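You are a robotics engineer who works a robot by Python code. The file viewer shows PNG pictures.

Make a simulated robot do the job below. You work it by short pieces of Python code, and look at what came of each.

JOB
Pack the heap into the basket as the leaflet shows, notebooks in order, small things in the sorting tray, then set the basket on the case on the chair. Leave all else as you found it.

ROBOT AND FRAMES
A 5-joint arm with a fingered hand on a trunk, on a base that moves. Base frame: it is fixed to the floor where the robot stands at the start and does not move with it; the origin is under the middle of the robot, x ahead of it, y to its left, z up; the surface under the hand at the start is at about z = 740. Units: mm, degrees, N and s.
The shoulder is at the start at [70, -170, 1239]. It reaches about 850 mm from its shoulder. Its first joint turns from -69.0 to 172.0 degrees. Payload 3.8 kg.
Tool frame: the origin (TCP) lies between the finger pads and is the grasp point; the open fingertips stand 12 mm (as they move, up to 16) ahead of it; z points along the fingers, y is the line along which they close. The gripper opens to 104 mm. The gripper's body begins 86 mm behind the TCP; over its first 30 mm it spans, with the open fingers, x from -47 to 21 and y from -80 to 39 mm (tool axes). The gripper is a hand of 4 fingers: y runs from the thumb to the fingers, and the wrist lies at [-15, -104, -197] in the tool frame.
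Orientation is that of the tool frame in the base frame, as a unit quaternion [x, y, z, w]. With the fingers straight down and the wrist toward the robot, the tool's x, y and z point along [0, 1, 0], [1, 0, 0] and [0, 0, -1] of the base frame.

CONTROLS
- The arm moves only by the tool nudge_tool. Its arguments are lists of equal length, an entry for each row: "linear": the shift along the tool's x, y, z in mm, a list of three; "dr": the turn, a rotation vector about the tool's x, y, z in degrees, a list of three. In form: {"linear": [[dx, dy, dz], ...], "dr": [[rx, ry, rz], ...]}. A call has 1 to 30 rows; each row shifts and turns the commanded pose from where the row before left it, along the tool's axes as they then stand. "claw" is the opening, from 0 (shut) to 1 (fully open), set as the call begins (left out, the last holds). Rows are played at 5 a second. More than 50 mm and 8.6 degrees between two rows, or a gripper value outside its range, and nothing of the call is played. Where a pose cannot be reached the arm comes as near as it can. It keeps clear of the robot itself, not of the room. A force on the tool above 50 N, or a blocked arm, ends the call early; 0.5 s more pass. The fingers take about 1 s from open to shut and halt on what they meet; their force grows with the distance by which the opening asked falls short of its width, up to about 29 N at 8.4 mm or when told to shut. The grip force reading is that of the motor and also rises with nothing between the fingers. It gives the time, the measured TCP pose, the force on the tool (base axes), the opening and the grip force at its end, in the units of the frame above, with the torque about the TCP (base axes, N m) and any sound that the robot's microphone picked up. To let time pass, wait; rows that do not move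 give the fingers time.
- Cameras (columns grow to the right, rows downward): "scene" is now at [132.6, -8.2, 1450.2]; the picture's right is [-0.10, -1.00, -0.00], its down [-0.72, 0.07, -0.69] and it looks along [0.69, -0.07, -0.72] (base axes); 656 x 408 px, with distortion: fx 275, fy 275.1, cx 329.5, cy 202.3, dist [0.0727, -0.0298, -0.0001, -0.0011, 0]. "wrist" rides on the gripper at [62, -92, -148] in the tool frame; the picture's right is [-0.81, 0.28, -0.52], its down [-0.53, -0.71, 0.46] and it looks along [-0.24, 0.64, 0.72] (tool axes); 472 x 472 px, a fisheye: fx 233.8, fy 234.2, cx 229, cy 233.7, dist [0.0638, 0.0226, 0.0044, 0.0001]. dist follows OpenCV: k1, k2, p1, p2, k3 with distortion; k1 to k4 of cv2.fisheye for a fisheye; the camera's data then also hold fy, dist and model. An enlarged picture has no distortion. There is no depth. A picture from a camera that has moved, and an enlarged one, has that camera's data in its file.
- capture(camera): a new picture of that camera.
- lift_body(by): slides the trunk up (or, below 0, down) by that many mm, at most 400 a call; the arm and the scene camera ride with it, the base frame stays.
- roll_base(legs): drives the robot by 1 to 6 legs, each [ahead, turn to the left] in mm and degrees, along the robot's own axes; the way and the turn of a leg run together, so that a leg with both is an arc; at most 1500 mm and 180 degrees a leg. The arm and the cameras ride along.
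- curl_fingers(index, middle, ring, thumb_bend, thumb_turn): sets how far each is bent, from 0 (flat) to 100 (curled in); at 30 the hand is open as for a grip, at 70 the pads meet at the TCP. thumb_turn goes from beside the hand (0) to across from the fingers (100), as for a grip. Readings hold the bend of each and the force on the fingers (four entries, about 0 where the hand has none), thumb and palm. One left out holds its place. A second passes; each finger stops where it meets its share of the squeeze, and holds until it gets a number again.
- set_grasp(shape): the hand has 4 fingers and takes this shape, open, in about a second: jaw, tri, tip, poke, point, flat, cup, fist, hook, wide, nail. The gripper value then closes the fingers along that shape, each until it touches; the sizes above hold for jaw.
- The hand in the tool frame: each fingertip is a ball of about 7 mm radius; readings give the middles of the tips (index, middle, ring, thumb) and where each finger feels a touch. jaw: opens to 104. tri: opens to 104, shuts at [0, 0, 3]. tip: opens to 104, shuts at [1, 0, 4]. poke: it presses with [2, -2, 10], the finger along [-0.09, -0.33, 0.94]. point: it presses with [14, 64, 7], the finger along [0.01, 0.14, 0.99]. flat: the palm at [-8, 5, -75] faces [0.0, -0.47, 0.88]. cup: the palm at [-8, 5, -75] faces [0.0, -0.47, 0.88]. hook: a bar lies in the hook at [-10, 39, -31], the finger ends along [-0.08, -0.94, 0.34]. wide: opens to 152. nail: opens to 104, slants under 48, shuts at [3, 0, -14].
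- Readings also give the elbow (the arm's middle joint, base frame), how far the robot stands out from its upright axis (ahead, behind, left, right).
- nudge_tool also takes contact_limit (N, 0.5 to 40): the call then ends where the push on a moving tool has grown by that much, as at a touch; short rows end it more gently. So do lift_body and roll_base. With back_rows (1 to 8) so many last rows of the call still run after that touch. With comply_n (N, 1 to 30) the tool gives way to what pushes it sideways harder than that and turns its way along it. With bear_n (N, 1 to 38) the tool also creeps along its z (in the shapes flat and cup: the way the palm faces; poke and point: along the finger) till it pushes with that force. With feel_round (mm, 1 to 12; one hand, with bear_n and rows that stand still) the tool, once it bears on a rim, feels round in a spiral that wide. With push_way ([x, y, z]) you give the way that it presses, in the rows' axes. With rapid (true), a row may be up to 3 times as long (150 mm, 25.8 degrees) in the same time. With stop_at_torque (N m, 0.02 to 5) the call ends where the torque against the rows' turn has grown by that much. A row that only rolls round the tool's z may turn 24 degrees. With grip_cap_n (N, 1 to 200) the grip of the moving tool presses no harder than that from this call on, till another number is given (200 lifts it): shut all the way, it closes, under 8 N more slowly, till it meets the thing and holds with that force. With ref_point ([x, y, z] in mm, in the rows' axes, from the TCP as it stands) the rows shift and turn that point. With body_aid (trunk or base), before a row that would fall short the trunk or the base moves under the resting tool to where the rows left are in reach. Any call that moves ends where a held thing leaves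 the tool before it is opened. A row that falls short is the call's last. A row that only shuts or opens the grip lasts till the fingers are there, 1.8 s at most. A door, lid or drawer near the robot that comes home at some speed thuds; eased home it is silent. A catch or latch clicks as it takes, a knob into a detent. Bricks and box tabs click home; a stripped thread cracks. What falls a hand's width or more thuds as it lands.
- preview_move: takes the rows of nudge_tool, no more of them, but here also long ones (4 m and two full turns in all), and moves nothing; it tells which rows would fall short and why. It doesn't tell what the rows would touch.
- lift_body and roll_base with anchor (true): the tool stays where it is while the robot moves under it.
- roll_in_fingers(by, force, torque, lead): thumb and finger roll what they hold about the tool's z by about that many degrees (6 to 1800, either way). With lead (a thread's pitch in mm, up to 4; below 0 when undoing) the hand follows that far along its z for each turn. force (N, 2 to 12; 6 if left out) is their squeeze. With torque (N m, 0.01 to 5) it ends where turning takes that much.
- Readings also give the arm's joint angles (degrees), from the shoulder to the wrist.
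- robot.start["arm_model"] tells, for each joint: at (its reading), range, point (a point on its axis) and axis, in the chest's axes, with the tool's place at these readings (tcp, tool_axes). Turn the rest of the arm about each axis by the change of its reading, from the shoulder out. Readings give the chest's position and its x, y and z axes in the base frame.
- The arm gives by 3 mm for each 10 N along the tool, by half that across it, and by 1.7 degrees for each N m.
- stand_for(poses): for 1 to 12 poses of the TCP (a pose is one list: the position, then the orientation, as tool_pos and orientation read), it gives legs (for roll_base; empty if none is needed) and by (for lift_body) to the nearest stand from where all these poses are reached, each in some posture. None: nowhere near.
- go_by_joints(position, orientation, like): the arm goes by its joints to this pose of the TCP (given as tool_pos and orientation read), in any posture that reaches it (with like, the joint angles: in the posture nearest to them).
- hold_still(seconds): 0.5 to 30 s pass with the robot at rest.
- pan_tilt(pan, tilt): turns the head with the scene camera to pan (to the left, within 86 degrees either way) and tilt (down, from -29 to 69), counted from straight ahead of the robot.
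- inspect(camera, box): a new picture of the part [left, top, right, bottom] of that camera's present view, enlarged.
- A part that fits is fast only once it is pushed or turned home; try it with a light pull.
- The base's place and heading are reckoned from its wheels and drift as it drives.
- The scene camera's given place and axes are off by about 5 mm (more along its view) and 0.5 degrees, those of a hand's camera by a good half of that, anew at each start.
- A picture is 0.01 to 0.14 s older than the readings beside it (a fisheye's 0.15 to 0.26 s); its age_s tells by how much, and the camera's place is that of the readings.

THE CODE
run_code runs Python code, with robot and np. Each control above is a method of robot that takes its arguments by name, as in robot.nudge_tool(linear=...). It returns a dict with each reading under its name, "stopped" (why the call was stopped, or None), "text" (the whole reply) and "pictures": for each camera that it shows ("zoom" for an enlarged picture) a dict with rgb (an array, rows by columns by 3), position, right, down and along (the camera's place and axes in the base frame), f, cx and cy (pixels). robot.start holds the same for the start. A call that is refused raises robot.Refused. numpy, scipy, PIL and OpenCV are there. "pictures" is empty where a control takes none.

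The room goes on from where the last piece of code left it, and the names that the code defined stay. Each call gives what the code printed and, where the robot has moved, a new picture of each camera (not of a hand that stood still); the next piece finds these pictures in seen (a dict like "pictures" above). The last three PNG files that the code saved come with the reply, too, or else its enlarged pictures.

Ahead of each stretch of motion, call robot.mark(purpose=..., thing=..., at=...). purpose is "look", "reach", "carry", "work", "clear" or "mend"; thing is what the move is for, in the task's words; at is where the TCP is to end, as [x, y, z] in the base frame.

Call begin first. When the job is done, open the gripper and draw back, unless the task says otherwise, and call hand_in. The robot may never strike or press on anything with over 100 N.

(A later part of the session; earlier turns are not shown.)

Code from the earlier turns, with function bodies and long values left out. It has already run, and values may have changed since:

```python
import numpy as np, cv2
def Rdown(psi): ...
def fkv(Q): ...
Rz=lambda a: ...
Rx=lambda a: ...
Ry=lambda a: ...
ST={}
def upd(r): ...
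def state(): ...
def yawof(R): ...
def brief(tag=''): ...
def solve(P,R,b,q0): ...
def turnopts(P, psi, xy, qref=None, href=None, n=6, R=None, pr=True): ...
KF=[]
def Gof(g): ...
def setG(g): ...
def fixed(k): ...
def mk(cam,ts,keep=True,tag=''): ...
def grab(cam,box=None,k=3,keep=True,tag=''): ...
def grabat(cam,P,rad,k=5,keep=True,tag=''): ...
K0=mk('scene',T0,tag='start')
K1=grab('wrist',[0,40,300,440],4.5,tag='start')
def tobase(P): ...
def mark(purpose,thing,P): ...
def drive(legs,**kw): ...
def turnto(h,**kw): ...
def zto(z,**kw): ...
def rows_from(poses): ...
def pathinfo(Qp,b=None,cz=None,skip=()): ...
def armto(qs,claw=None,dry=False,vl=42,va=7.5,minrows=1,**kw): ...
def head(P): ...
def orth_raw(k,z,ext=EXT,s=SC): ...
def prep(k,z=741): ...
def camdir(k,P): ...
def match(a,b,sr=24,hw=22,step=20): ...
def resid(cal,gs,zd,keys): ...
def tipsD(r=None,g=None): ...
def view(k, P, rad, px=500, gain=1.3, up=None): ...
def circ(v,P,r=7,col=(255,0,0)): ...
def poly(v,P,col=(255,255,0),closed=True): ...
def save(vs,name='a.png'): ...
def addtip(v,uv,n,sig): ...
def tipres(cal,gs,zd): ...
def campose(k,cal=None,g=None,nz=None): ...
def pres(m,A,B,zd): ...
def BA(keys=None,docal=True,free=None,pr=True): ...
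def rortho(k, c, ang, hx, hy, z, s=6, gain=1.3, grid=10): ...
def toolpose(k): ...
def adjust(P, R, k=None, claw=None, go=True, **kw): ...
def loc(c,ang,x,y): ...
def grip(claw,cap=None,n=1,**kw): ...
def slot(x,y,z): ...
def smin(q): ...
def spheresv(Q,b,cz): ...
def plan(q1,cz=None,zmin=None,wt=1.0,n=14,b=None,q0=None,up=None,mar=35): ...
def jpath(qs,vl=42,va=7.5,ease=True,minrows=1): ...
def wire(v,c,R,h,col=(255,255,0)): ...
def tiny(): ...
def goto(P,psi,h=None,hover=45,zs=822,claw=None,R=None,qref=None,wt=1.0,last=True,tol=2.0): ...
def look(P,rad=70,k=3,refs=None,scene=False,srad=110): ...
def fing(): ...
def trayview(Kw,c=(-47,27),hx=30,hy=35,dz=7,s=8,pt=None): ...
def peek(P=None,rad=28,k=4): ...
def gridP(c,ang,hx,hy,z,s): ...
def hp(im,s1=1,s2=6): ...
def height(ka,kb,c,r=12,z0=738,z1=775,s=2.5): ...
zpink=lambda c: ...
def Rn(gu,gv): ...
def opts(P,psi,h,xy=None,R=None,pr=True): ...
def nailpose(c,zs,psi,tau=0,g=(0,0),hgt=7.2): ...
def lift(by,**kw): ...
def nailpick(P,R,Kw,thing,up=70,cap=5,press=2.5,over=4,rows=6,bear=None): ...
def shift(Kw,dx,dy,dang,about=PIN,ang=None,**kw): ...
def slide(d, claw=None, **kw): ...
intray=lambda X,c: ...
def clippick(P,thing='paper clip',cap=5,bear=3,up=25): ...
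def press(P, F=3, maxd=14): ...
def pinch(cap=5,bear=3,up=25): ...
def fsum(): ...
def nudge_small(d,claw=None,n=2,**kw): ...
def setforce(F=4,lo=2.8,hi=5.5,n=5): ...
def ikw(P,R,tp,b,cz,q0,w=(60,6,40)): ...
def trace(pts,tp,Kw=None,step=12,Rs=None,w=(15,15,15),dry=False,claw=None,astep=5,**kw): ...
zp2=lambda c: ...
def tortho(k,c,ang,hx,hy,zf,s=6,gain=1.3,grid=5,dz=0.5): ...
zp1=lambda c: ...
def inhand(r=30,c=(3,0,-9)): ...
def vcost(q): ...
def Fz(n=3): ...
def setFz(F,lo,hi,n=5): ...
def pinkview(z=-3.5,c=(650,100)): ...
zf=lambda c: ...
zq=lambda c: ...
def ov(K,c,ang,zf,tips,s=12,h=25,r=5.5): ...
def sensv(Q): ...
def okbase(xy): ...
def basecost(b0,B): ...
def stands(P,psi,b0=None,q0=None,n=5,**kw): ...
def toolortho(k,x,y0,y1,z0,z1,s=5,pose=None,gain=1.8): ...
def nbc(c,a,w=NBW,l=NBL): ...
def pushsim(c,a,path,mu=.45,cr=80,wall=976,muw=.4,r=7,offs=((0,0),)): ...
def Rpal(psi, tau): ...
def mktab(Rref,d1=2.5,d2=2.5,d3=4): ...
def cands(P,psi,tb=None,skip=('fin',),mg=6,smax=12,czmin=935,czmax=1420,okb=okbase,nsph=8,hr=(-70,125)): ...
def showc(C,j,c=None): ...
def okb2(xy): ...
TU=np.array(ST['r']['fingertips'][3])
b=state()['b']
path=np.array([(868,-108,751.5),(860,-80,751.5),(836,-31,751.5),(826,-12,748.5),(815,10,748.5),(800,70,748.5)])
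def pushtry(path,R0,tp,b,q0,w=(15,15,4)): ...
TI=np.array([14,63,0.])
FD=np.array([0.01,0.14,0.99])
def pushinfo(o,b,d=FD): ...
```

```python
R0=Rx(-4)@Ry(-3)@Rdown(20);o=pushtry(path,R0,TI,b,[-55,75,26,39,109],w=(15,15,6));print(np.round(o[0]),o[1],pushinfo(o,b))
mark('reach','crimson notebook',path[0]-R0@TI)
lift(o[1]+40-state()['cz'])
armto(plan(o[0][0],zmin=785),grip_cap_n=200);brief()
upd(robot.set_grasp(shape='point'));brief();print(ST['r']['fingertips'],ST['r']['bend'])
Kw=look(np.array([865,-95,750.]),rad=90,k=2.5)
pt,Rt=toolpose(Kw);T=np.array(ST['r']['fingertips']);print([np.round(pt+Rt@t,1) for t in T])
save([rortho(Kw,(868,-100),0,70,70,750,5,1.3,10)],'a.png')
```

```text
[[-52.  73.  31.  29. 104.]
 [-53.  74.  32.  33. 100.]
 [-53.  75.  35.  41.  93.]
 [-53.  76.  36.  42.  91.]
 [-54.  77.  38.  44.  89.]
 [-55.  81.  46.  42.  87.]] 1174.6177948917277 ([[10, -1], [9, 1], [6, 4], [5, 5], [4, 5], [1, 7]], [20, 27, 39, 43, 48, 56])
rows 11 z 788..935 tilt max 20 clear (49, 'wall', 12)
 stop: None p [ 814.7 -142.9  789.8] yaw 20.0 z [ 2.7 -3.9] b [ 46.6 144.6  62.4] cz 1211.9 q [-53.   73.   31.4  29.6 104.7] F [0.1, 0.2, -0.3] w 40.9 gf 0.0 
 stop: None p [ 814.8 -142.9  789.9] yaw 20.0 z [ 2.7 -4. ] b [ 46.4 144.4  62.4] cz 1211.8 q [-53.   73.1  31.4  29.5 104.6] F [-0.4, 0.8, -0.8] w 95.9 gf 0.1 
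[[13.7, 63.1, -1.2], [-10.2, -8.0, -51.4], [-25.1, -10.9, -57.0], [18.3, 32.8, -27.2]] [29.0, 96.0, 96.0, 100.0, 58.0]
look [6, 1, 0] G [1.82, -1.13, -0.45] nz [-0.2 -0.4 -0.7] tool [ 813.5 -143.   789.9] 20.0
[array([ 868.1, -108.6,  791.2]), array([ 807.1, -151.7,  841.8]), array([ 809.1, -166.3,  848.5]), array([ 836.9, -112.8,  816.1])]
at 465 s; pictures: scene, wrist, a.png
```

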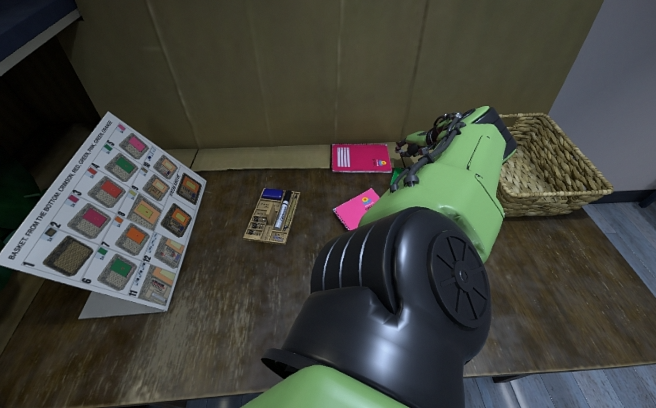

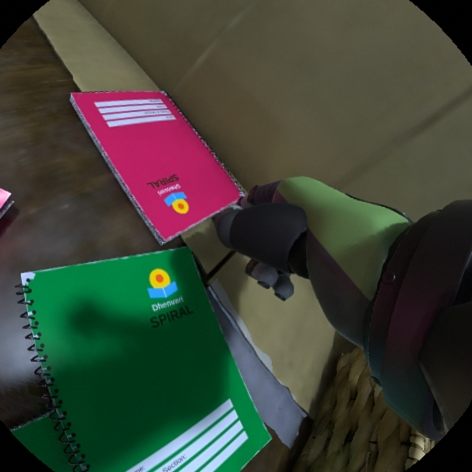

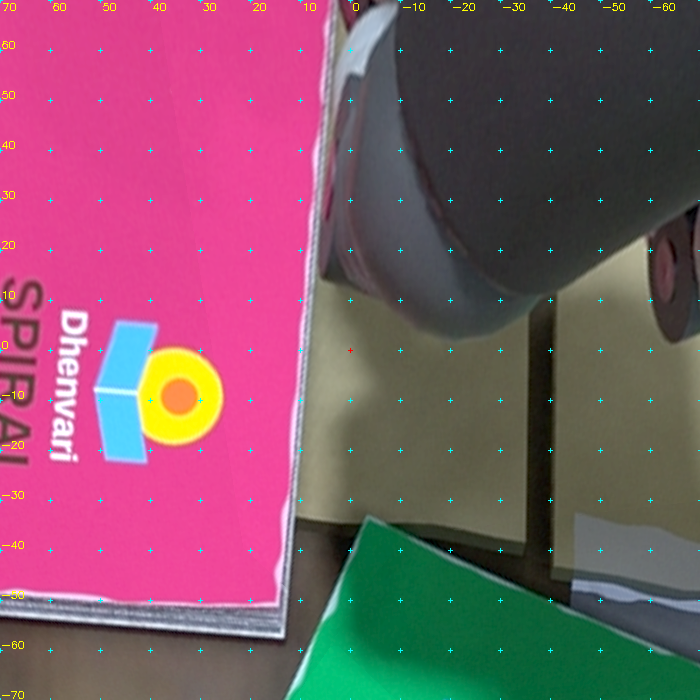

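```python
TI=np.array([13.7,63.1,-1.2])
mark('work','crimson notebook',[770,10,750])
lift(-43,contact_limit=2);brief();fing()
s=state();x0=s['p']+s['R']@TI;print(x0)
dz=x0[2]+1.0-751.5
pts=[p+[0,0,dz] for p in path[1:3]];pts=[np.array([866,-100,751.5+dz])]+pts
trace(pts,TI,step=[8,10,10],w=(15,15,6),contact_limit=12);brief();fing()
Kw=look(np.array([860,20,750.]),rad=130,k=2)
pt,Rt=toolpose(Kw);print(pt+Rt@TI)
save([rortho(Kw,(860,50),0,130,170,750,3,1.3,25)],'a.png')
```

```text
stop: the force on the tool changed by as much as was asked; the commanded pose is now the measured one p [ 815.6 -143.8  749.4] yaw 20.0 z [ 2.8 -3.9] b [ 45.1 144.5  62.4] cz 1169.3 q [-52.7  73.   31.   29.8 104.4] F [-0.7, 0.5, 1.4] w 95.9 gf 0.1 
  ff [1.1, 0.0, 0.0, 0.0, 0.1, 0.1] touch [[13.9, 62.9, 5.1], None, None, None] tips [13.9, 62.9, 0.2] [18.1, 30.2, -27.1]
[ 870.1 -109.3  750.9]
trace rows 11 lean max [ 1.5  3.6 20.3] err 0.1 last [  1.5   3.6 -20.3] q [-52.9  75.6  33.7  42.2  92.8] dq max 1.5
 stop: stopped in row 8: the force on the tool changed by as much as was asked; the commanded pose now lies on the row's line, as far along as the tool got p [ 808.2 -125.9  752.4] yaw 27.6 z [ 1.9 -3. ] b [ 45.5 142.9  62.3] cz 1170.6 q [-52.4  73.7  30.9  35.4  99.5] F [-1.8, -8.7, 1.9] w 95.9 gf 0.0 
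  ff [10.0, 0.1, 0.0, 0.0, 0.0, 0.1] touch [[17.5, 64.0, 0.0], None, None, None] tips [12.7, 60.0, 1.3] [18.1, 30.2, -27.1]
look [40, 0, 0] G [1.72, -1.01, -0.46] nz [-1.5  0.2  0.9] tool [ 808.9 -125.4  751.3] 27.6
[858.4 -83.9 752. ]
at 471 s; pictures: scene, wrist, a.png
```

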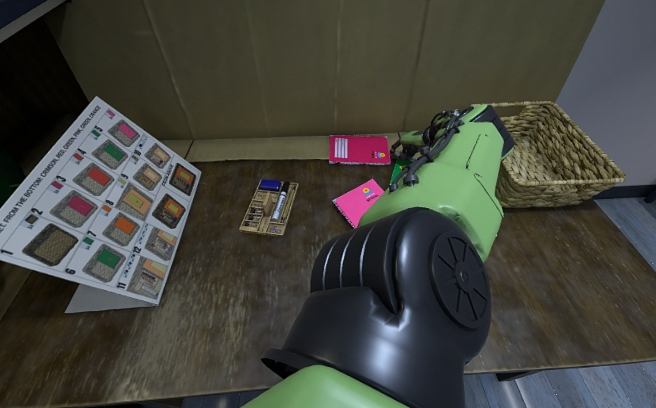

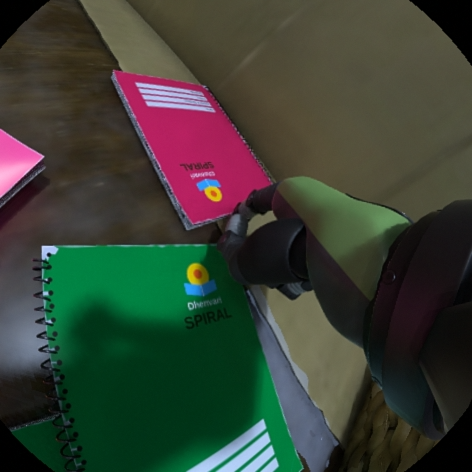

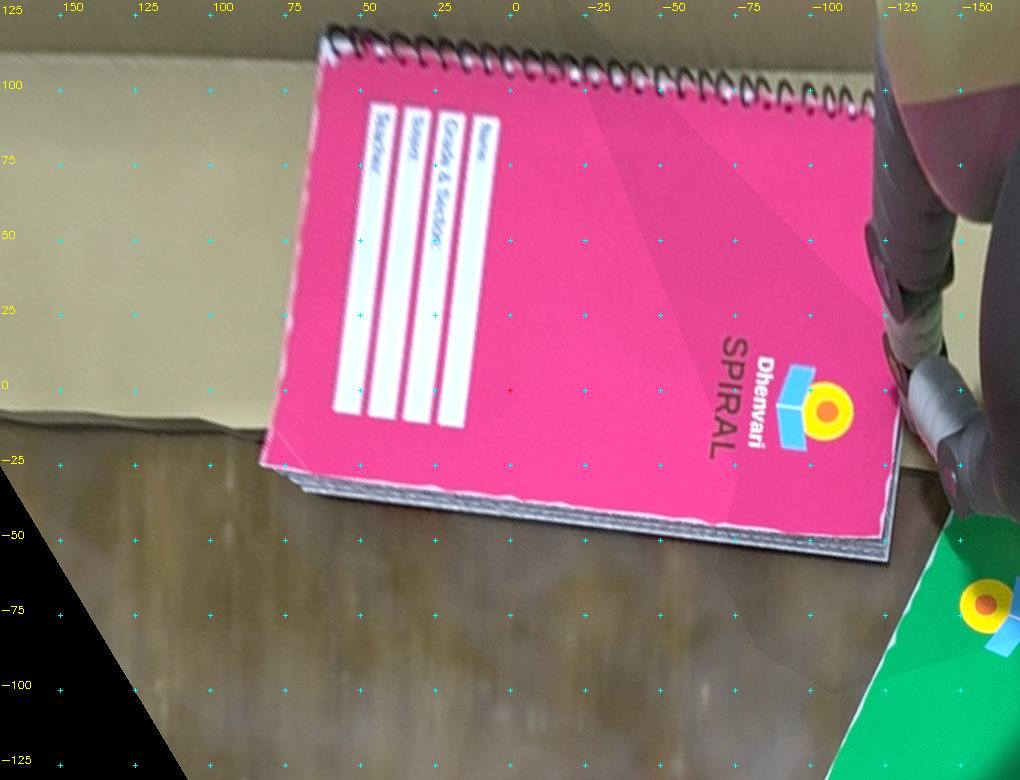

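```python
s=state();x0=s['p']+s['R']@TI;pv=np.array([843,126.]);r0=x0[:2]-pv
pts=[]
for th,k in((4,.997),(8,.996),(12.5,.996)):
    pts.append(np.r_[pv+(Rz(-th)[:2,:2]@r0)*k,x0[2]-0.3])
print(np.round(pts,1))
trace(pts,TI,step=8,w=(15,15,6),contact_limit=14);brief();fing()
Kw=look(np.array([860,20,750.]),rad=130,k=2)
pt,Rt=toolpose(Kw);print(pt+Rt@TI)
save([rortho(Kw,(860,20),0,130,170,750,3,1.3,25)],'a.png')
```

```text
[[842.9 -84.4 752.8]
 [828.3 -83.7 752.8]
 [811.9 -81.9 752.8]]
trace rows 7 lean max [ 0.5  2.4 12.8] err 0.1 last [  0.5   2.4 -12.8] q [-51.3  71.2  25.4  50.2  88.1] dq max 2.7
 stop: None p [ 771.2 -134.5  751.3] yaw 40.5 z [ 0.2 -1.5] b [ 45.2 143.2  62.3] cz 1170.6 q [-51.6  71.2  25.5  50.3  87.7] F [-4.7, -8.5, 1.8] w 0.0 gf 0.0 
  ff [9.3, 0.1, 0.0, 0.0, 0.0, 0.0] touch [[20.2, 68.7, -2.2], None, None, None] tips [14.6, 62.4, 0.1] [18.1, 30.2, -27.1]
look [38, 0, 0] G [1.7, -0.98, -0.47] nz [-0.1 -0.7 -0.1] tool [ 771.3 -134.5  750.6] 40.7
[810.2 -83.  750.5]
at 473 s; pictures: scene, wrist, a.png
```

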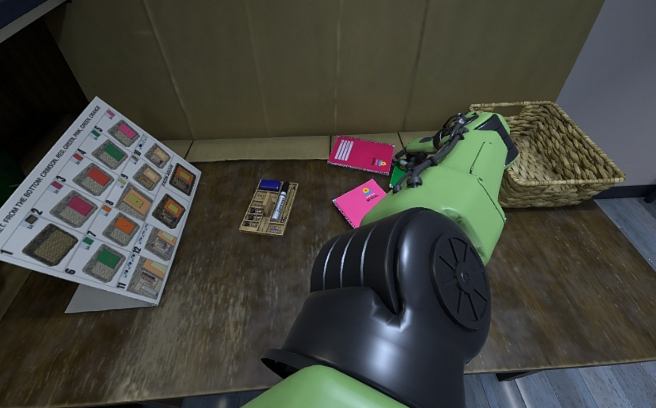

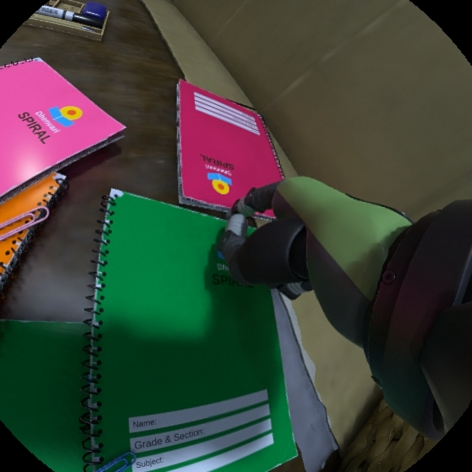

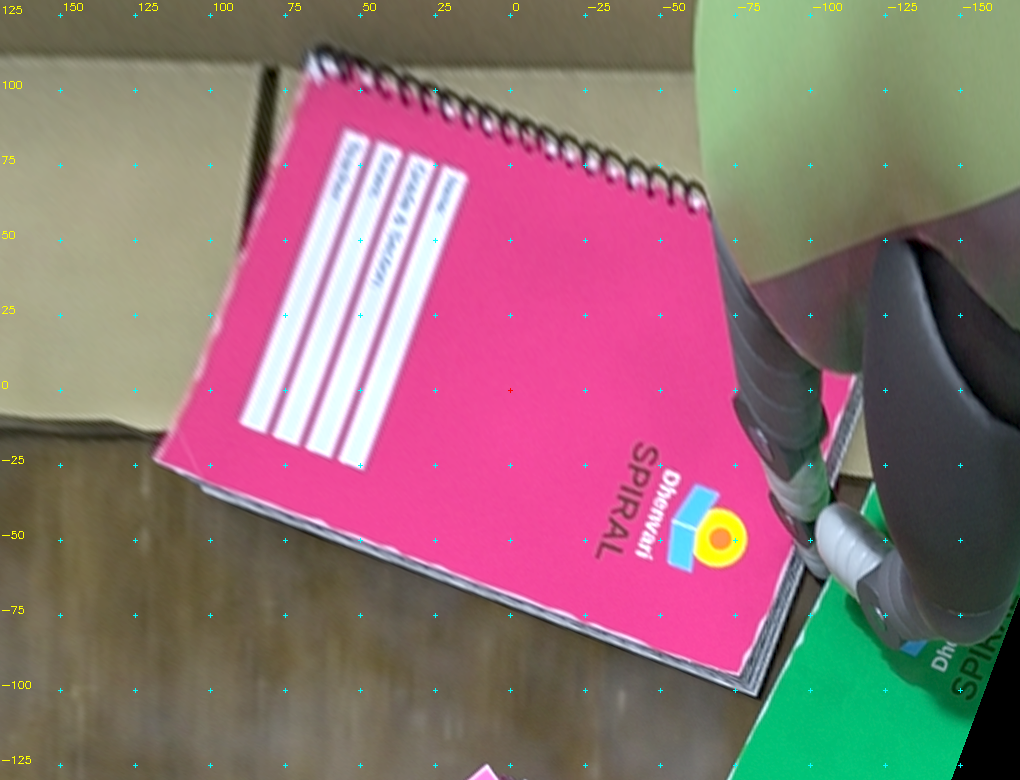

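```python
b=state()['b'].copy();dirp=np.array([np.cos(np.radians(119)),np.sin(np.radians(119)),0])
Pm=np.array([636.7,-46.5,0]);pathp=np.array([Pm+dirp*x+[0,0,z] for x,z in((-11,767),(30,762),(70,759),(105,756),(132,752))])
for ps in (30,45,60,80,100):
    for pit,rl in ((0,0),(8,0),(8,-8),(0,8)):
        R0=Rx(rl)@Ry(-pit)@Rdown(ps);o=pushtry(pathp,R0,TI,b,[-58,80,75,10,100],w=(15,15,6))
        if o is None: continue
        print(ps,pit,rl,np.round(o[0][0]),np.round(o[0][-1]),'cz%.0f'%o[1],pushinfo(o,b),'err%.1f'%o[2][:,3].max())
```

```text
30 0 0 [-34.  40.  32.  28.  63.] [-41.  38.  64.   6.  57.] cz1425 ([[7, 5], [5, 5], [4, 5], [3, 5], [3, 5]], [30, 34, 37, 38, 38]) err0.0
30 0 8 [-32.  41.  23.  42.  67.] [-42.  39.  58.  22.  59.] cz1400 ([[7, 12], [5, 14], [4, 14], [3, 14], [2, 14]], [30, 35, 39, 42, 42]) err0.0
45 0 0 [-45.  48.  40.  36.  61.] [-51.  48.  72.  13.  57.] cz1368 ([[5, 6], [4, 7], [3, 7], [2, 7], [2, 7]], [45, 49, 52, 53, 53]) err0.0
45 8 0 [-31.  41.  20.  45.  48.] [-43.  41.  60.  20.  42.] cz1397 ([[13, 6], [12, 7], [10, 8], [9, 8], [9, 8]], [45, 51, 55, 57, 58]) err0.0
45 8 -8 [-33.  41.  29.  31.  44.] [-41.  39.  65.   6.  39.] cz1424 ([[13, -2], [12, -1], [11, -1], [10, -1], [10, -1]], [46, 50, 52, 53, 54]) err0.0
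45 0 8 [-41.  47.  29.  51.  63.] [-49.  48.  62.  32.  55.] cz1344 ([[5, 14], [4, 15], [2, 16], [1, 16], [1, 16]], [45, 50, 55, 57, 58]) err0.1
60 0 0 [-52.  56.  41.  48.  57.] [-59.  60.  71.  28.  53.] cz1313 ([[4, 7], [2, 8], [0, 9], [0, 9], [-1, 8]], [60, 65, 69, 72, 72]) err0.1
60 8 0 [-43.  49.  33.  48.  46.] [-52.  52.  68.  25.  41.] cz1344 ([[11, 7], [10, 8], [8, 9], [7, 9], [7, 8]], [60, 66, 70, 72, 72]) err0.0
60 8 -8 [-48.  51.  44.  33.  45.] [-53.  51.  76.   7.  42.] cz1365 ([[11, -1], [10, 0], [9, 0], [9, 0], [9, 0]], [60, 64, 66, 67, 67]) err0.0
60 0 8 [-47.  54.  30.  62.  58.] [-55.  58.  61.  46.  50.] cz1285 ([[4, 15], [2, 17], [0, 17], [-1, 18], [-2, 18]], [60, 66, 71, 75, 76]) err0.1
80 0 0 [-59.  65.  37.  65.  50.] [-65.  74.  64.  52.  45.] cz1240 ([[1, 8], [-2, 9], [-4, 10], [-5, 10], [-6, 11]], [80, 87, 92, 96, 98]) err0.1
80 8 0 [-54.  60.  37.  59.  41.] [-62.  68.  67.  42.  37.] cz1275 ([[9, 8], [6, 9], [4, 10], [3, 10], [2, 10]], [80, 86, 91, 95, 96]) err0.1
80 8 -8 [-59.  63.  47.  45.  42.] [-65.  70.  75.  26.  41.] cz1299 ([[9, 0], [7, 1], [5, 1], [4, 2], [4, 2]], [80, 85, 89, 92, 92]) err0.1
80 0 8 [-54.  63.  27.  79.  51.] [-61.  72.  57.  67.  42.] cz1203 ([[1, 16], [-2, 17], [-5, 18], [-7, 19], [-8, 19]], [80, 88, 94, 99, 102]) err0.1
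100 0 0 [-66.  75.  31.  82.  42.] [-65.  80.  54.  76.  38.] cz1164 ([[-2, 8], [-5, 12], [-8, 15], [-11, 16], [-12, 17]], [100, 105, 109, 112, 114]) err0.2
100 8 0 [-63.  70.  36.  71.  34.] [-65.  77.  60.  62.  31.] cz1213 ([[6, 8], [3, 9], [0, 12], [-2, 14], [-3, 15]], [100, 107, 110, 113, 114]) err0.2
100 0 8 [-59.  73.  20.  96.  42.] [-65.  83.  49.  89.  33.] cz1116 ([[-2, 16], [-6, 18], [-11, 19], [-14, 19], [-16, 20]], [100, 110, 117, 122, 125]) err0.2
at 473 s; pictures: none, as the robot has not moved
```

```python
R0=Rx(-3)@Rdown(58);o=pushtry(pathp,R0,TI,b,[-53,56,45,42,57],w=(15,15,6));print(np.round(o[0]),o[1],pushinfo(o,b))
mark('clear','crimson notebook',state()['p']+[0,0,150])
SLP=TI.copy();nudge_small([-1,-3,0],n=1)
mark('reach','pink notebook',pathp[0]-R0@TI)
lift(o[1]+32-state()['cz'])
armto(plan(o[0][0],zmin=795));brief();fing()
Kw=look(np.array([610,-50,757.]),rad=110,k=2.5)
pt,Rt=toolpose(Kw);print(pt+Rt@TI)
print([(c,height(K1,Kw,c,r=9),height(K0,Kw,c,r=9)) for c in [(571,-103),(600,-108),(640,-66),(622,-92),(510,-43),(575,-25),(545,10),(690,25)]])
save([rortho(Kw,(620,-30),0,120,120,758,4,1.3,20)],'a.png')
```

```text
[[-53.  56.  45.  41.  58.]
 [-56.  57.  54.  36.  56.]
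 [-58.  58.  62.  31.  55.]
 [-59.  59.  69.  25.  55.]
 [-59.  59.  75.  19.  55.]] 1328.200524032669 ([[4, 4], [2, 5], [1, 5], [0, 5], [0, 5]], [58, 62, 66, 68, 68])
rows 7 z 800..940 tilt max 3 clear (62, 'desk', 12)
 stop: None p [ 622.2 -117.5  802. ] yaw 57.8 z [ 0.1 -3. ] b [ 45.6 144.2  62.3] cz 1359.6 q [-53.   55.7  44.3  41.   58.1] F [0.3, -0.4, 0.0] w 95.9 gf 0.0 
  ff [0.0, 0.0, 0.1, 0.0, 0.0, 0.0] touch None tips [14.4, 62.3, 0.6] [18.1, 30.2, -27.1]
look [35, 0, 2] G [1.75, -1.0, -0.46] nz [0.9 1.2 0.1] tool [ 623.5 -116.4  801.3] 57.9
[645.4 -55.7 799.5]
[((571, -103), (742.8, 0.91), (759.1, 0.84)), ((600, -108), (768.2, 0.27), (762.6, 0.63)), ((640, -66), (769.7, 0.51), (764.4, 0.43)), ((622, -92), (773.5, 0.2), (761.4, 0.39)), ((510, -43), (752.4, 0.89), (749.3, 0.76)), ((575, -25), (751.9, 0.99), (750.0, 0.97)), ((545, 10), (752.9, 0.86), (759.2, 0.93)), ((690, 25), (763.1, 0.27), (765.6, 0.28))]
at 478 s; pictures: scene, wrist, a.png
```

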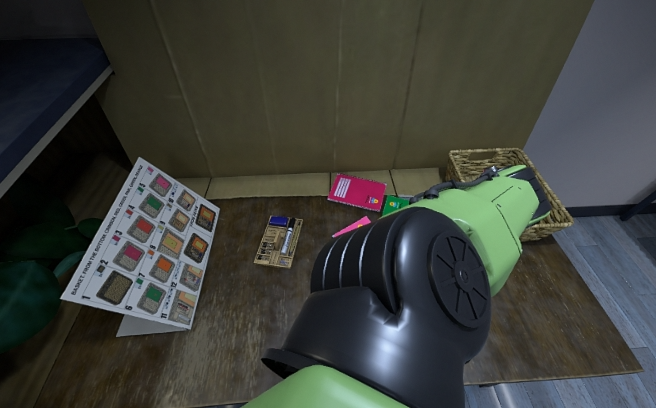

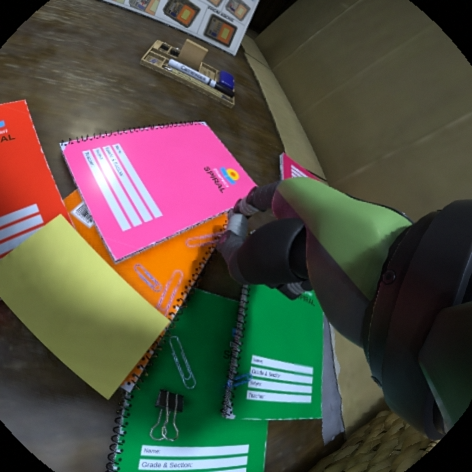

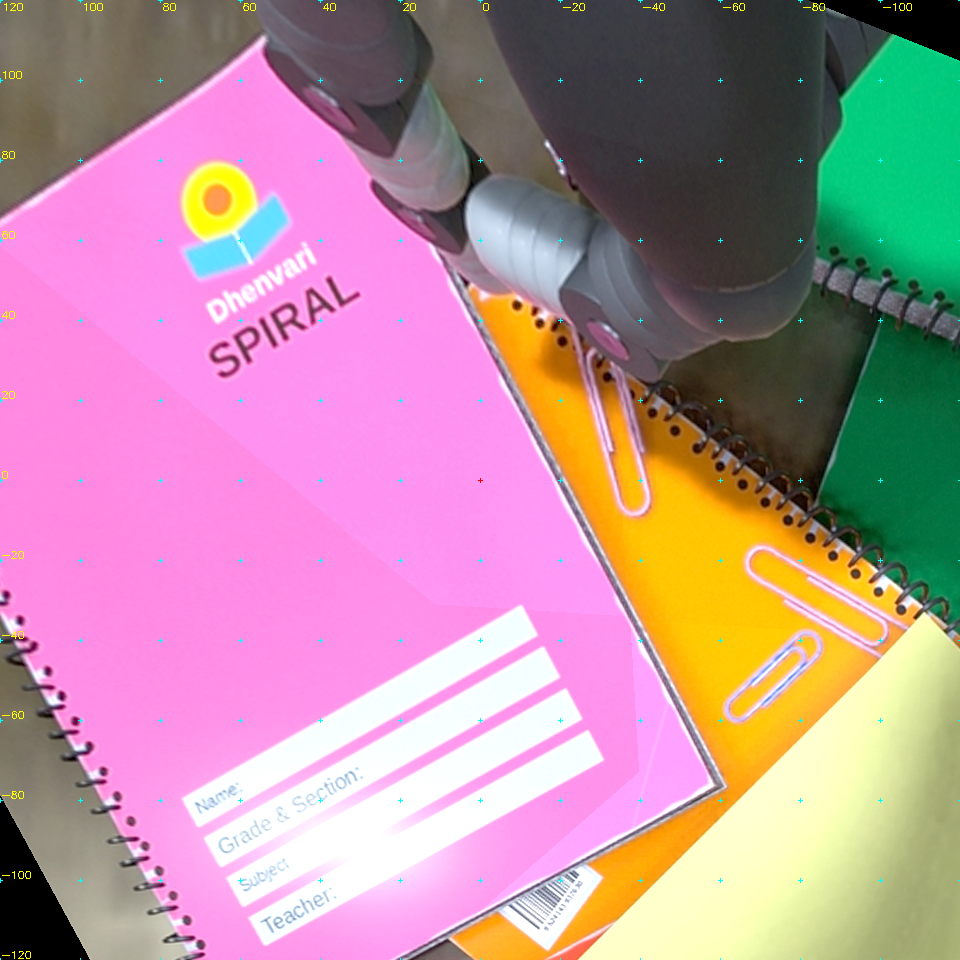

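```python
FR=np.array([725.5,3.0]);cp=FR+102.5*np.array([np.cos(np.radians(208.5)),np.sin(np.radians(208.5))])+74*np.array([np.cos(np.radians(118.5)),np.sin(np.radians(118.5))]);print(cp)
S=loc(cp,118.5,-84,38);print('start',S)
tray=np.array([slot(x,y,0)[:2] for x,y in[(96,54),(96,-68),(-96,-68),(-96,54)]]);print(np.round(tray))
for cr in (70,105):
  for ang,L in ((122,170),(130,170)):
    print('cr',cr,ang)
    for p,c,a in pushsim(cp,118.5,[S,loc(S,ang,L,0)],cr=cr)[2::2]+pushsim(cp,118.5,[S,loc(S,ang,L,0)],cr=cr)[-1:]: print(np.round(p),np.round(c),round(a),np.round(nbc(c,a)).astype(int).tolist())
for k in KF:
    if k is Kw: continue
    try:
        hs=[height(k,Kw,c,r=8,z0=742,z1=770) for c in [(571,-103),(603,-105),(632,-67),(510,-43)]]
        if max(h[1] for h in hs)>.8: print(k['i'],k['cam'],np.round(campose(k)[0]),hs)
    except Exception as e: pass
```

```text
[600.1  19.1]
start [606.8 -72.8]
[[768. 348.]
 [739. 230.]
 [553. 275.]
 [581. 393.]]
cr 70 122
[586. -39.] [593.  50.] 110 [[471, 84], [664, 154], [714, 15], [522, -55]]
[564.  -5.] [587.  80.] 99 [[474, 137], [677, 169], [700, 23], [498, -9]]
[543.  29.] [583. 107.] 86 [[487, 188], [691, 173], [680, 26], [476, 41]]
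[522.  63.] [580. 129.] 71 [[507, 232], [701, 166], [653, 25], [459, 91]]
[517.  71.] [580. 133.] 68 [[512, 240], [703, 163], [647, 26], [457, 103]]
cr 70 130
[581. -42.] [591.  46.] 108 [[471, 84], [665, 149], [712, 8], [517, -56]]
[555. -12.] [584.  72.] 95 [[475, 137], [679, 155], [693, 8], [488, -11]]
[530.  19.] [577.  93.] 81 [[488, 183], [691, 149], [666, 3], [464, 37]]
[504.  50.] [575. 109.] 68 [[507, 215], [697, 140], [643, 2], [452, 77]]
[498.  57.] [575. 112.] 66 [[511, 221], [699, 138], [639, 2], [451, 86]]
cr 105 122
[586. -39.] [588.  50.] 113 [[465, 78], [654, 158], [712, 22], [523, -58]]
[564.  -5.] [577.  83.] 107 [[457, 125], [654, 183], [696, 41], [500, -17]]
[543.  29.] [566. 114.] 99 [[453, 171], [656, 203], [679, 57], [476, 25]]
[522.  63.] [556. 144.] 91 [[453, 217], [658, 219], [659, 71], [454, 69]]
[517.  71.] [554. 151.] 88 [[453, 228], [658, 222], [654, 74], [449, 80]]
cr 105 130
[581. -42.] [586.  47.] 112 [[463, 77], [653, 154], [709, 17], [519, -60]]
[555. -12.] [572.  76.] 104 [[454, 123], [653, 172], [689, 29], [490, -21]]
[530.  19.] [558. 103.] 95 [[449, 167], [654, 186], [667, 38], [463, 20]]
[504.  50.] [547. 128.] 86 [[449, 209], [654, 195], [644, 47], [439, 61]]
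[498.  57.] [545. 134.] 84 [[450, 218], [654, 197], [639, 49], [435, 71]]
0 scene [ 125.   36. 1447.] [(755.4, 0.87), (745.7, 0.59), (763.9, 0.55), (749.2, 0.82)]
1 wrist [ 469. -134. 1054.] [(744.5, 0.92), (767.4, 0.18), (772.3, 0.72), (752.3, 0.91)]
at 478 s; pictures: none, as the robot has not moved
```

```python
S=loc(cp,118.5,-84,58);print(S)
for cr in (70,105):
  for pth in ([S,(597,-45),(580,20),(545,85)],[S,(600,-45),(592,10),(560,90)]):
    print('cr',cr,pth[1:]);o_=pushsim(cp,118.5,pth,cr=cr)
    for p,c,a in o_[2::3]+o_[-1:]: print(np.round(p),np.round(c),round(a),np.round(nbc(c,a)).astype(int).tolist())
```

```text
[589.2 -82.4]
cr 70 [(597, -45), (580, 20), (545, 85)]
[597. -43.] [599.  47.] 115 [[475, 71], [661, 157], [723, 22], [537, -63]]
[581.  15.] [597. 103.] 106 [[479, 147], [676, 202], [716, 59], [518, 4]]
[554.  68.] [594. 148.] 88 [[494, 225], [699, 218], [694, 70], [489, 77]]
[545.  85.] [593. 159.] 81 [[503, 248], [705, 217], [683, 71], [480, 102]]
cr 70 [(600, -45), (592, 10), (560, 90)]
[600. -44.] [599.  45.] 115 [[475, 68], [660, 156], [723, 22], [538, -66]]
[590.  15.] [597. 104.] 110 [[475, 138], [668, 208], [719, 69], [526, -1]]
[568.  71.] [594. 155.] 96 [[484, 217], [688, 240], [704, 93], [500, 70]]
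[560.  90.] [594. 171.] 91 [[491, 244], [696, 246], [697, 98], [492, 96]]
cr 105 [(597, -45), (580, 20), (545, 85)]
[597. -43.] [598.  48.] 116 [[474, 68], [657, 160], [723, 27], [540, -64]]
[581.  15.] [591. 105.] 111 [[469, 138], [661, 211], [714, 72], [522, -1]]
[554.  68.] [579. 155.] 101 [[465, 209], [666, 247], [693, 101], [492, 63]]
[545.  85.] [575. 170.] 97 [[465, 231], [668, 256], [686, 109], [482, 84]]
cr 105 [(600, -45), (592, 10), (560, 90)]
[600. -44.] [599.  46.] 117 [[474, 66], [657, 158], [723, 26], [540, -66]]
[590.  15.] [594. 105.] 114 [[470, 132], [658, 213], [717, 78], [529, -4]]
[568.  71.] [583. 159.] 106 [[464, 202], [661, 258], [701, 115], [504, 60]]
[560.  90.] [579. 177.] 103 [[463, 227], [663, 271], [696, 127], [495, 82]]
at 478 s; pictures: none, as the robot has not moved
```

```python
TI=np.array([14.2,62.6,0.2]);SLP=TI.copy()
mark('work','pink notebook',[550,0,755])
trace([[589,-83,778]],TI,Kw=Kw,step=25,w=(15,15,8));brief()
lift(-24,contact_limit=1.5);brief();fing()
s=state();x0=s['p']+s['R']@TI;print(x0,np.degrees(np.arcsin((s['R']@FD)[:2])))
Kw=look(np.array([590,-70,755.]),rad=60,k=3);pt,Rt=toolpose(Kw);print(pt+Rt@TI)
save([view(Kw,pt+Rt@TI,60,700,1.3)],'a.png')
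```

```text
trace rows 3 lean max [0.  0.7 1.7] err 0.0 last [-0.   0.7 -1.7] q [-53.6  49.9  42.   45.   51.3] dq max 2.3
 stop: None p [ 566.1 -142.9  778.8] yaw 59.8 z [-0.3 -2.8] b [ 43.6 144.7  62.3] cz 1360.4 q [-53.7  49.8  42.7  44.4  51.1] F [0.1, -1.0, -0.1] w 95.9 gf 0.0 
 stop: the force on the tool changed by as much as was asked; the commanded pose is now the measured one p [ 568.7 -144.4  766. ] yaw 59.7 z [-0.2 -2.6] b [ 45.9 143.9  62.3] cz 1346.4 q [-53.6  49.7  42.4  44.7  51. ] F [-0.2, -0.1, 1.2] w 0.0 gf 0.0 
  ff [1.4, 0.0, 0.0, 0.0, 0.0, 0.0] touch [[12.5, 62.5, 5.7], None, None, None] tips [14.4, 62.3, 0.6] [18.1, 30.2, -27.1]
[587.9 -83.2 762.9] [3.4 4.6]
look [1, 0, 0] G [1.8, -1.03, -0.46] nz [0.7 0.3 0.1] tool [ 568.3 -144.8  766.8] 59.9
[587.3 -83.6 763.6]
at 481 s; pictures: scene, wrist, a.png
```

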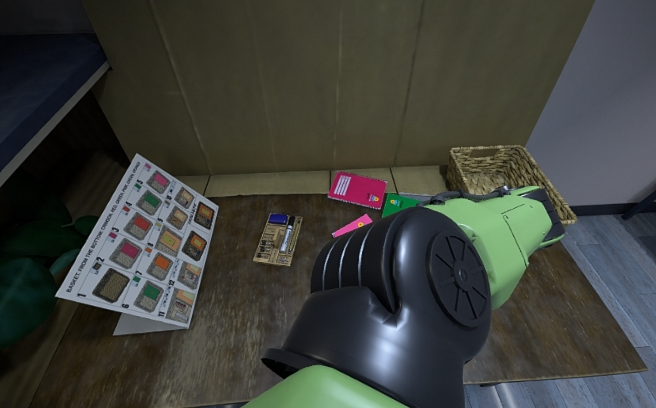

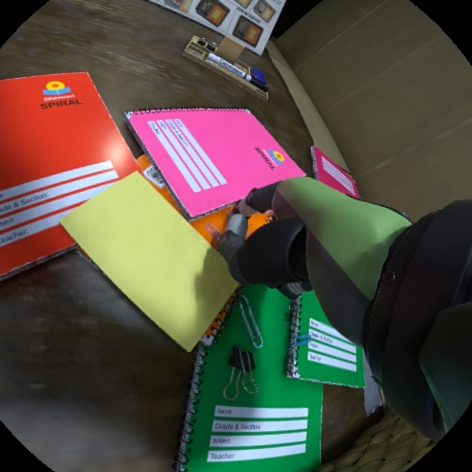

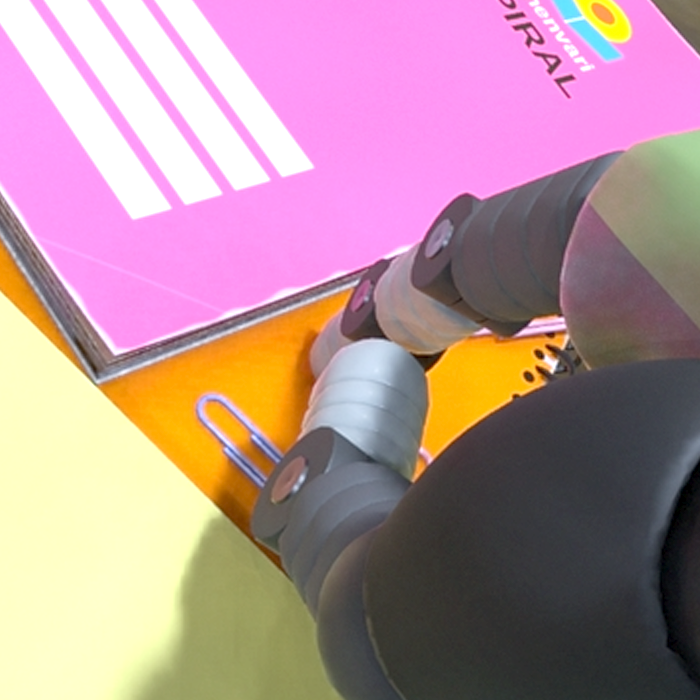

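```python
zo=lambda c:746.5+0.094*((c[0]-565)*.788-(c[1]-59)*.616)
s=state();x0=s['p']+s['R']@TI;off=x0[2]-zo(x0)+0.8;print(off)
pts=[np.r_[p,zo(p)+off] for p in [(590,-75),(597,-45),(581,15)]]
trace(pts,TI,step=[8,12,14],w=(15,15,8));brief();fing()
Kw=look(np.array([590,80,752.]),rad=150,k=2);pt,Rt=toolpose(Kw);print(pt+Rt@TI)
save([rortho(Kw,(600,90),0,170,190,754,2.5,1.3,25)],'a.png')
```

```text
7.299298992625768
trace rows 10 lean max [0.4 1.5 3.9] err 0.0 last [ 0.4  1.5 -3.9] q [-56.9  54.4  64.   27.7  53.5] dq max 2.8
 stop: None p [565.4 -46.4 760.8] yaw 63.7 z [-1.7 -2.4] b [ 44.6 144.   62.3] cz 1346.4 q [-56.7  54.1  64.1  27.3  53.2] F [-0.3, -1.3, 3.5] w 0.0 gf 0.2 
  ff [3.6, 0.1, 0.0, 0.0, 0.1, 0.1] touch [[11.2, 67.4, 4.1], None, None, None] tips [14.8, 64.4, 0.3] [18.1, 30.2, -27.1]
look [210, 191, 137] G [1.76, -0.97, -0.46] nz [-0.5  0.5  0.5] tool [563.3 -46.4 759.9] 63.7
[578.3  15.9 756.7]
at 484 s; pictures: scene, wrist, a.png
```

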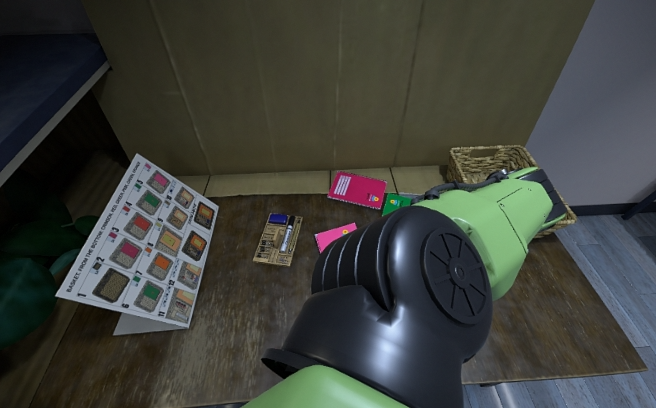

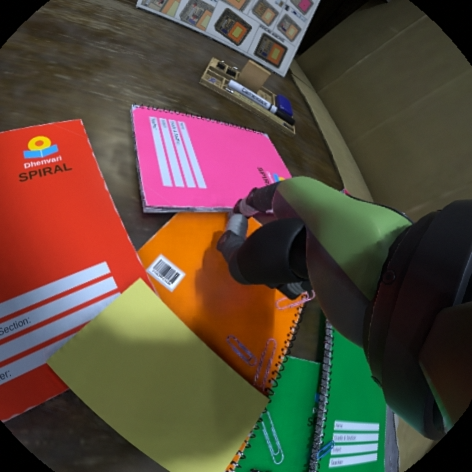

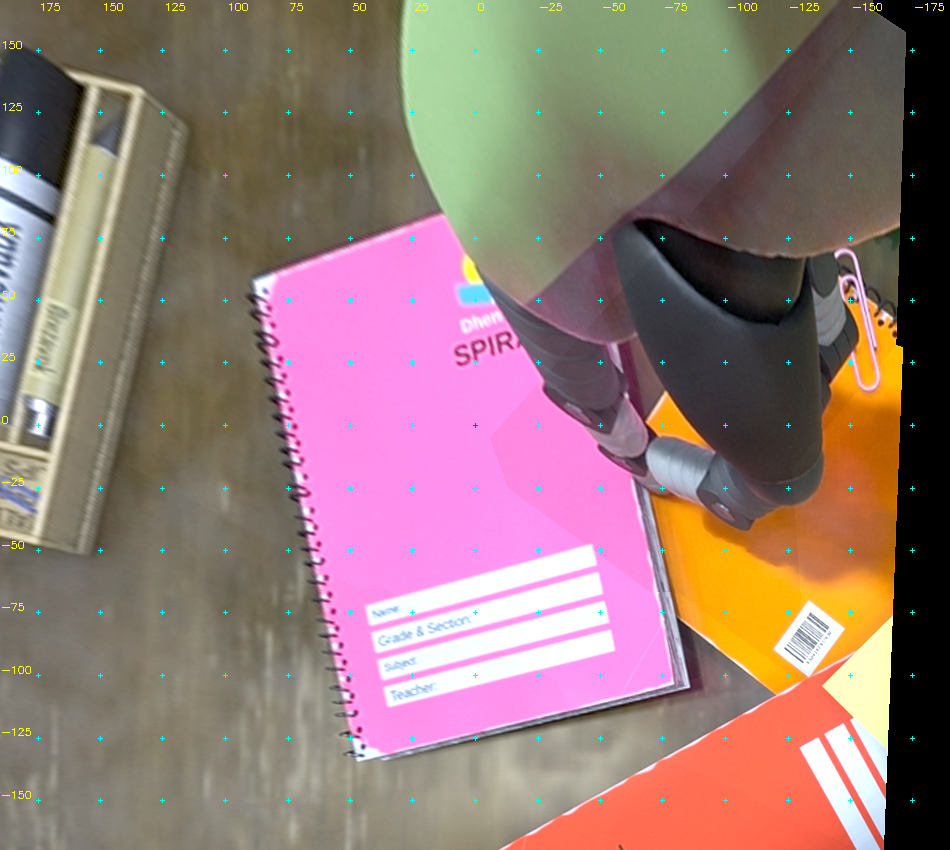

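```python
s=state();x0=s['p']+s['R']@TI;print(x0)
pts=[x0+[-14,27,-1.9],x0+[-24,46,-3],x0+[-33,63,-7]]
trace(pts,TI,step=[12,12,10],w=(15,15,8));brief();fing()
mark('clear','pink notebook',state()['p']+[0,0,60])
lift(70)
Kw=look(np.array([560,120,748.]),rad=170,k=2);pt,Rt=toolpose(Kw);print(pt+Rt@TI)
save([rortho(Kw,(570,120),0,170,190,747,2.5,1.3,25)],'a.png')
```

```text
[580.3  16.  757.5]
trace rows 7 lean max [0.2 0.5 1.2] err 0.0 last [ 0.1  0.1 -0.4] q [-57.1  53.1  78.5  13.3  52. ] dq max 2.3
 stop: None p [532.8  18.5 753. ] yaw 64.0 z [-1.6 -1. ] b [ 42.7 143.9  62.2] cz 1345.8 q [-56.1  52.6  77.   15.4  51.8] F [-1.4, -5.0, 17.5] w 0.0 gf 0.0 
  ff [17.9, 0.0, 0.0, 0.1, 0.1, 0.1] touch [[14.3, 70.9, 3.0], None, None, None] tips [13.0, 65.9, -2.7] [18.1, 30.2, -27.1]
look [249, 276, 180] G [1.64, -0.88, -0.47] nz [-2.2 -0.   1.9] tool [531.1  17.2 824.2] 64.1
[545.7  79.6 820.7]
at 487 s; pictures: scene, wrist, a.png
```

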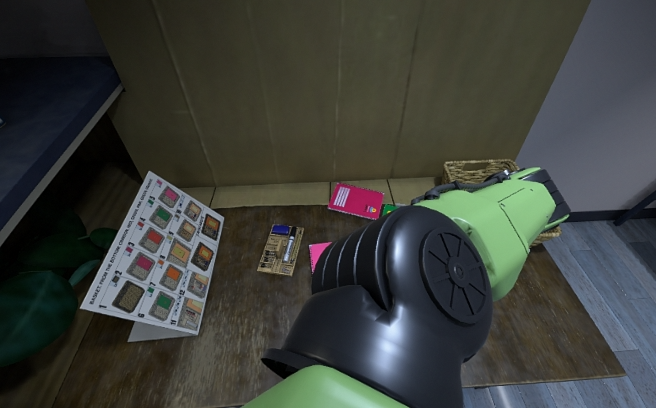

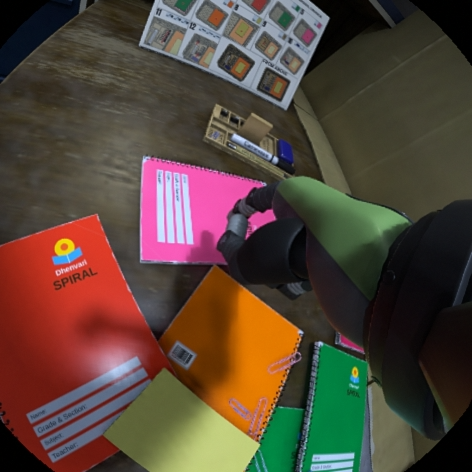

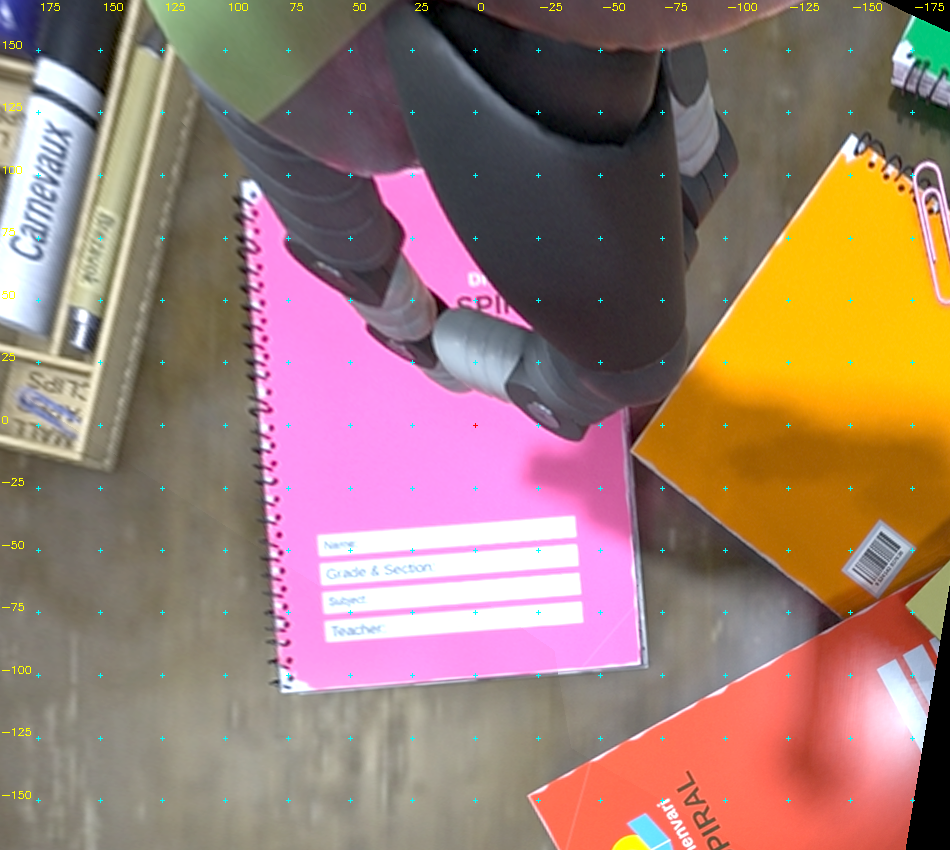

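```python
zo=lambda c:747.5+0.088*((c[0]-565)*.788-(c[1]-59)*.616)
Ko=look(np.array([600,-70,757.]),rad=135,k=3)
a=tortho(Ko,(585,-60),-38,115,135,zo,s=4,grid=20)
save([a],'a.png')
Kprev=[k for k in KF if k['cam']=='wrist' and k['i']<Ko['i']][-4:]
for k in Kprev: print(k['i'],np.round(campose(k)[0]),[height(k,Ko,c,r=9,z0=742,z1=770) for c in [(571,-103),(603,-105),(632,-67),(510,-43),(700,-60),(665,-42)]])
```

```text
look [1, 1, 0] G [1.63, -0.89, -0.47] nz [-0.3 -0.3  0.1] tool [533.   16.7 822.3] 64.1
74 [ 521. -154.  952.] [(751.8, 0.9), (757.9, 0.75), (758.4, 0.66), (748.7, 0.77), (767.9, 0.31), (757.4, 0.54)]
75 [ 468. -187.  919.] [(754.7, 0.61), (766.6, 0.09), (758.0, 0.29), (747.6, 0.35), (745.3, 0.17), (759.2, 0.07)]
76 [470. -96. 914.] [(743.0, 0.0), (743.0, 0.0), (758.6, 0.64), (746.4, 0.52), (743.8, 0.1), (752.6, 0.05)]
77 [440. -32. 979.] [(743.0, 0.0), (743.0, 0.0), (768.9, 0.87), (769.5, 0.49), (761.1, 0.85), (745.3, 0.86)]
at 487 s; pictures: a.png
```

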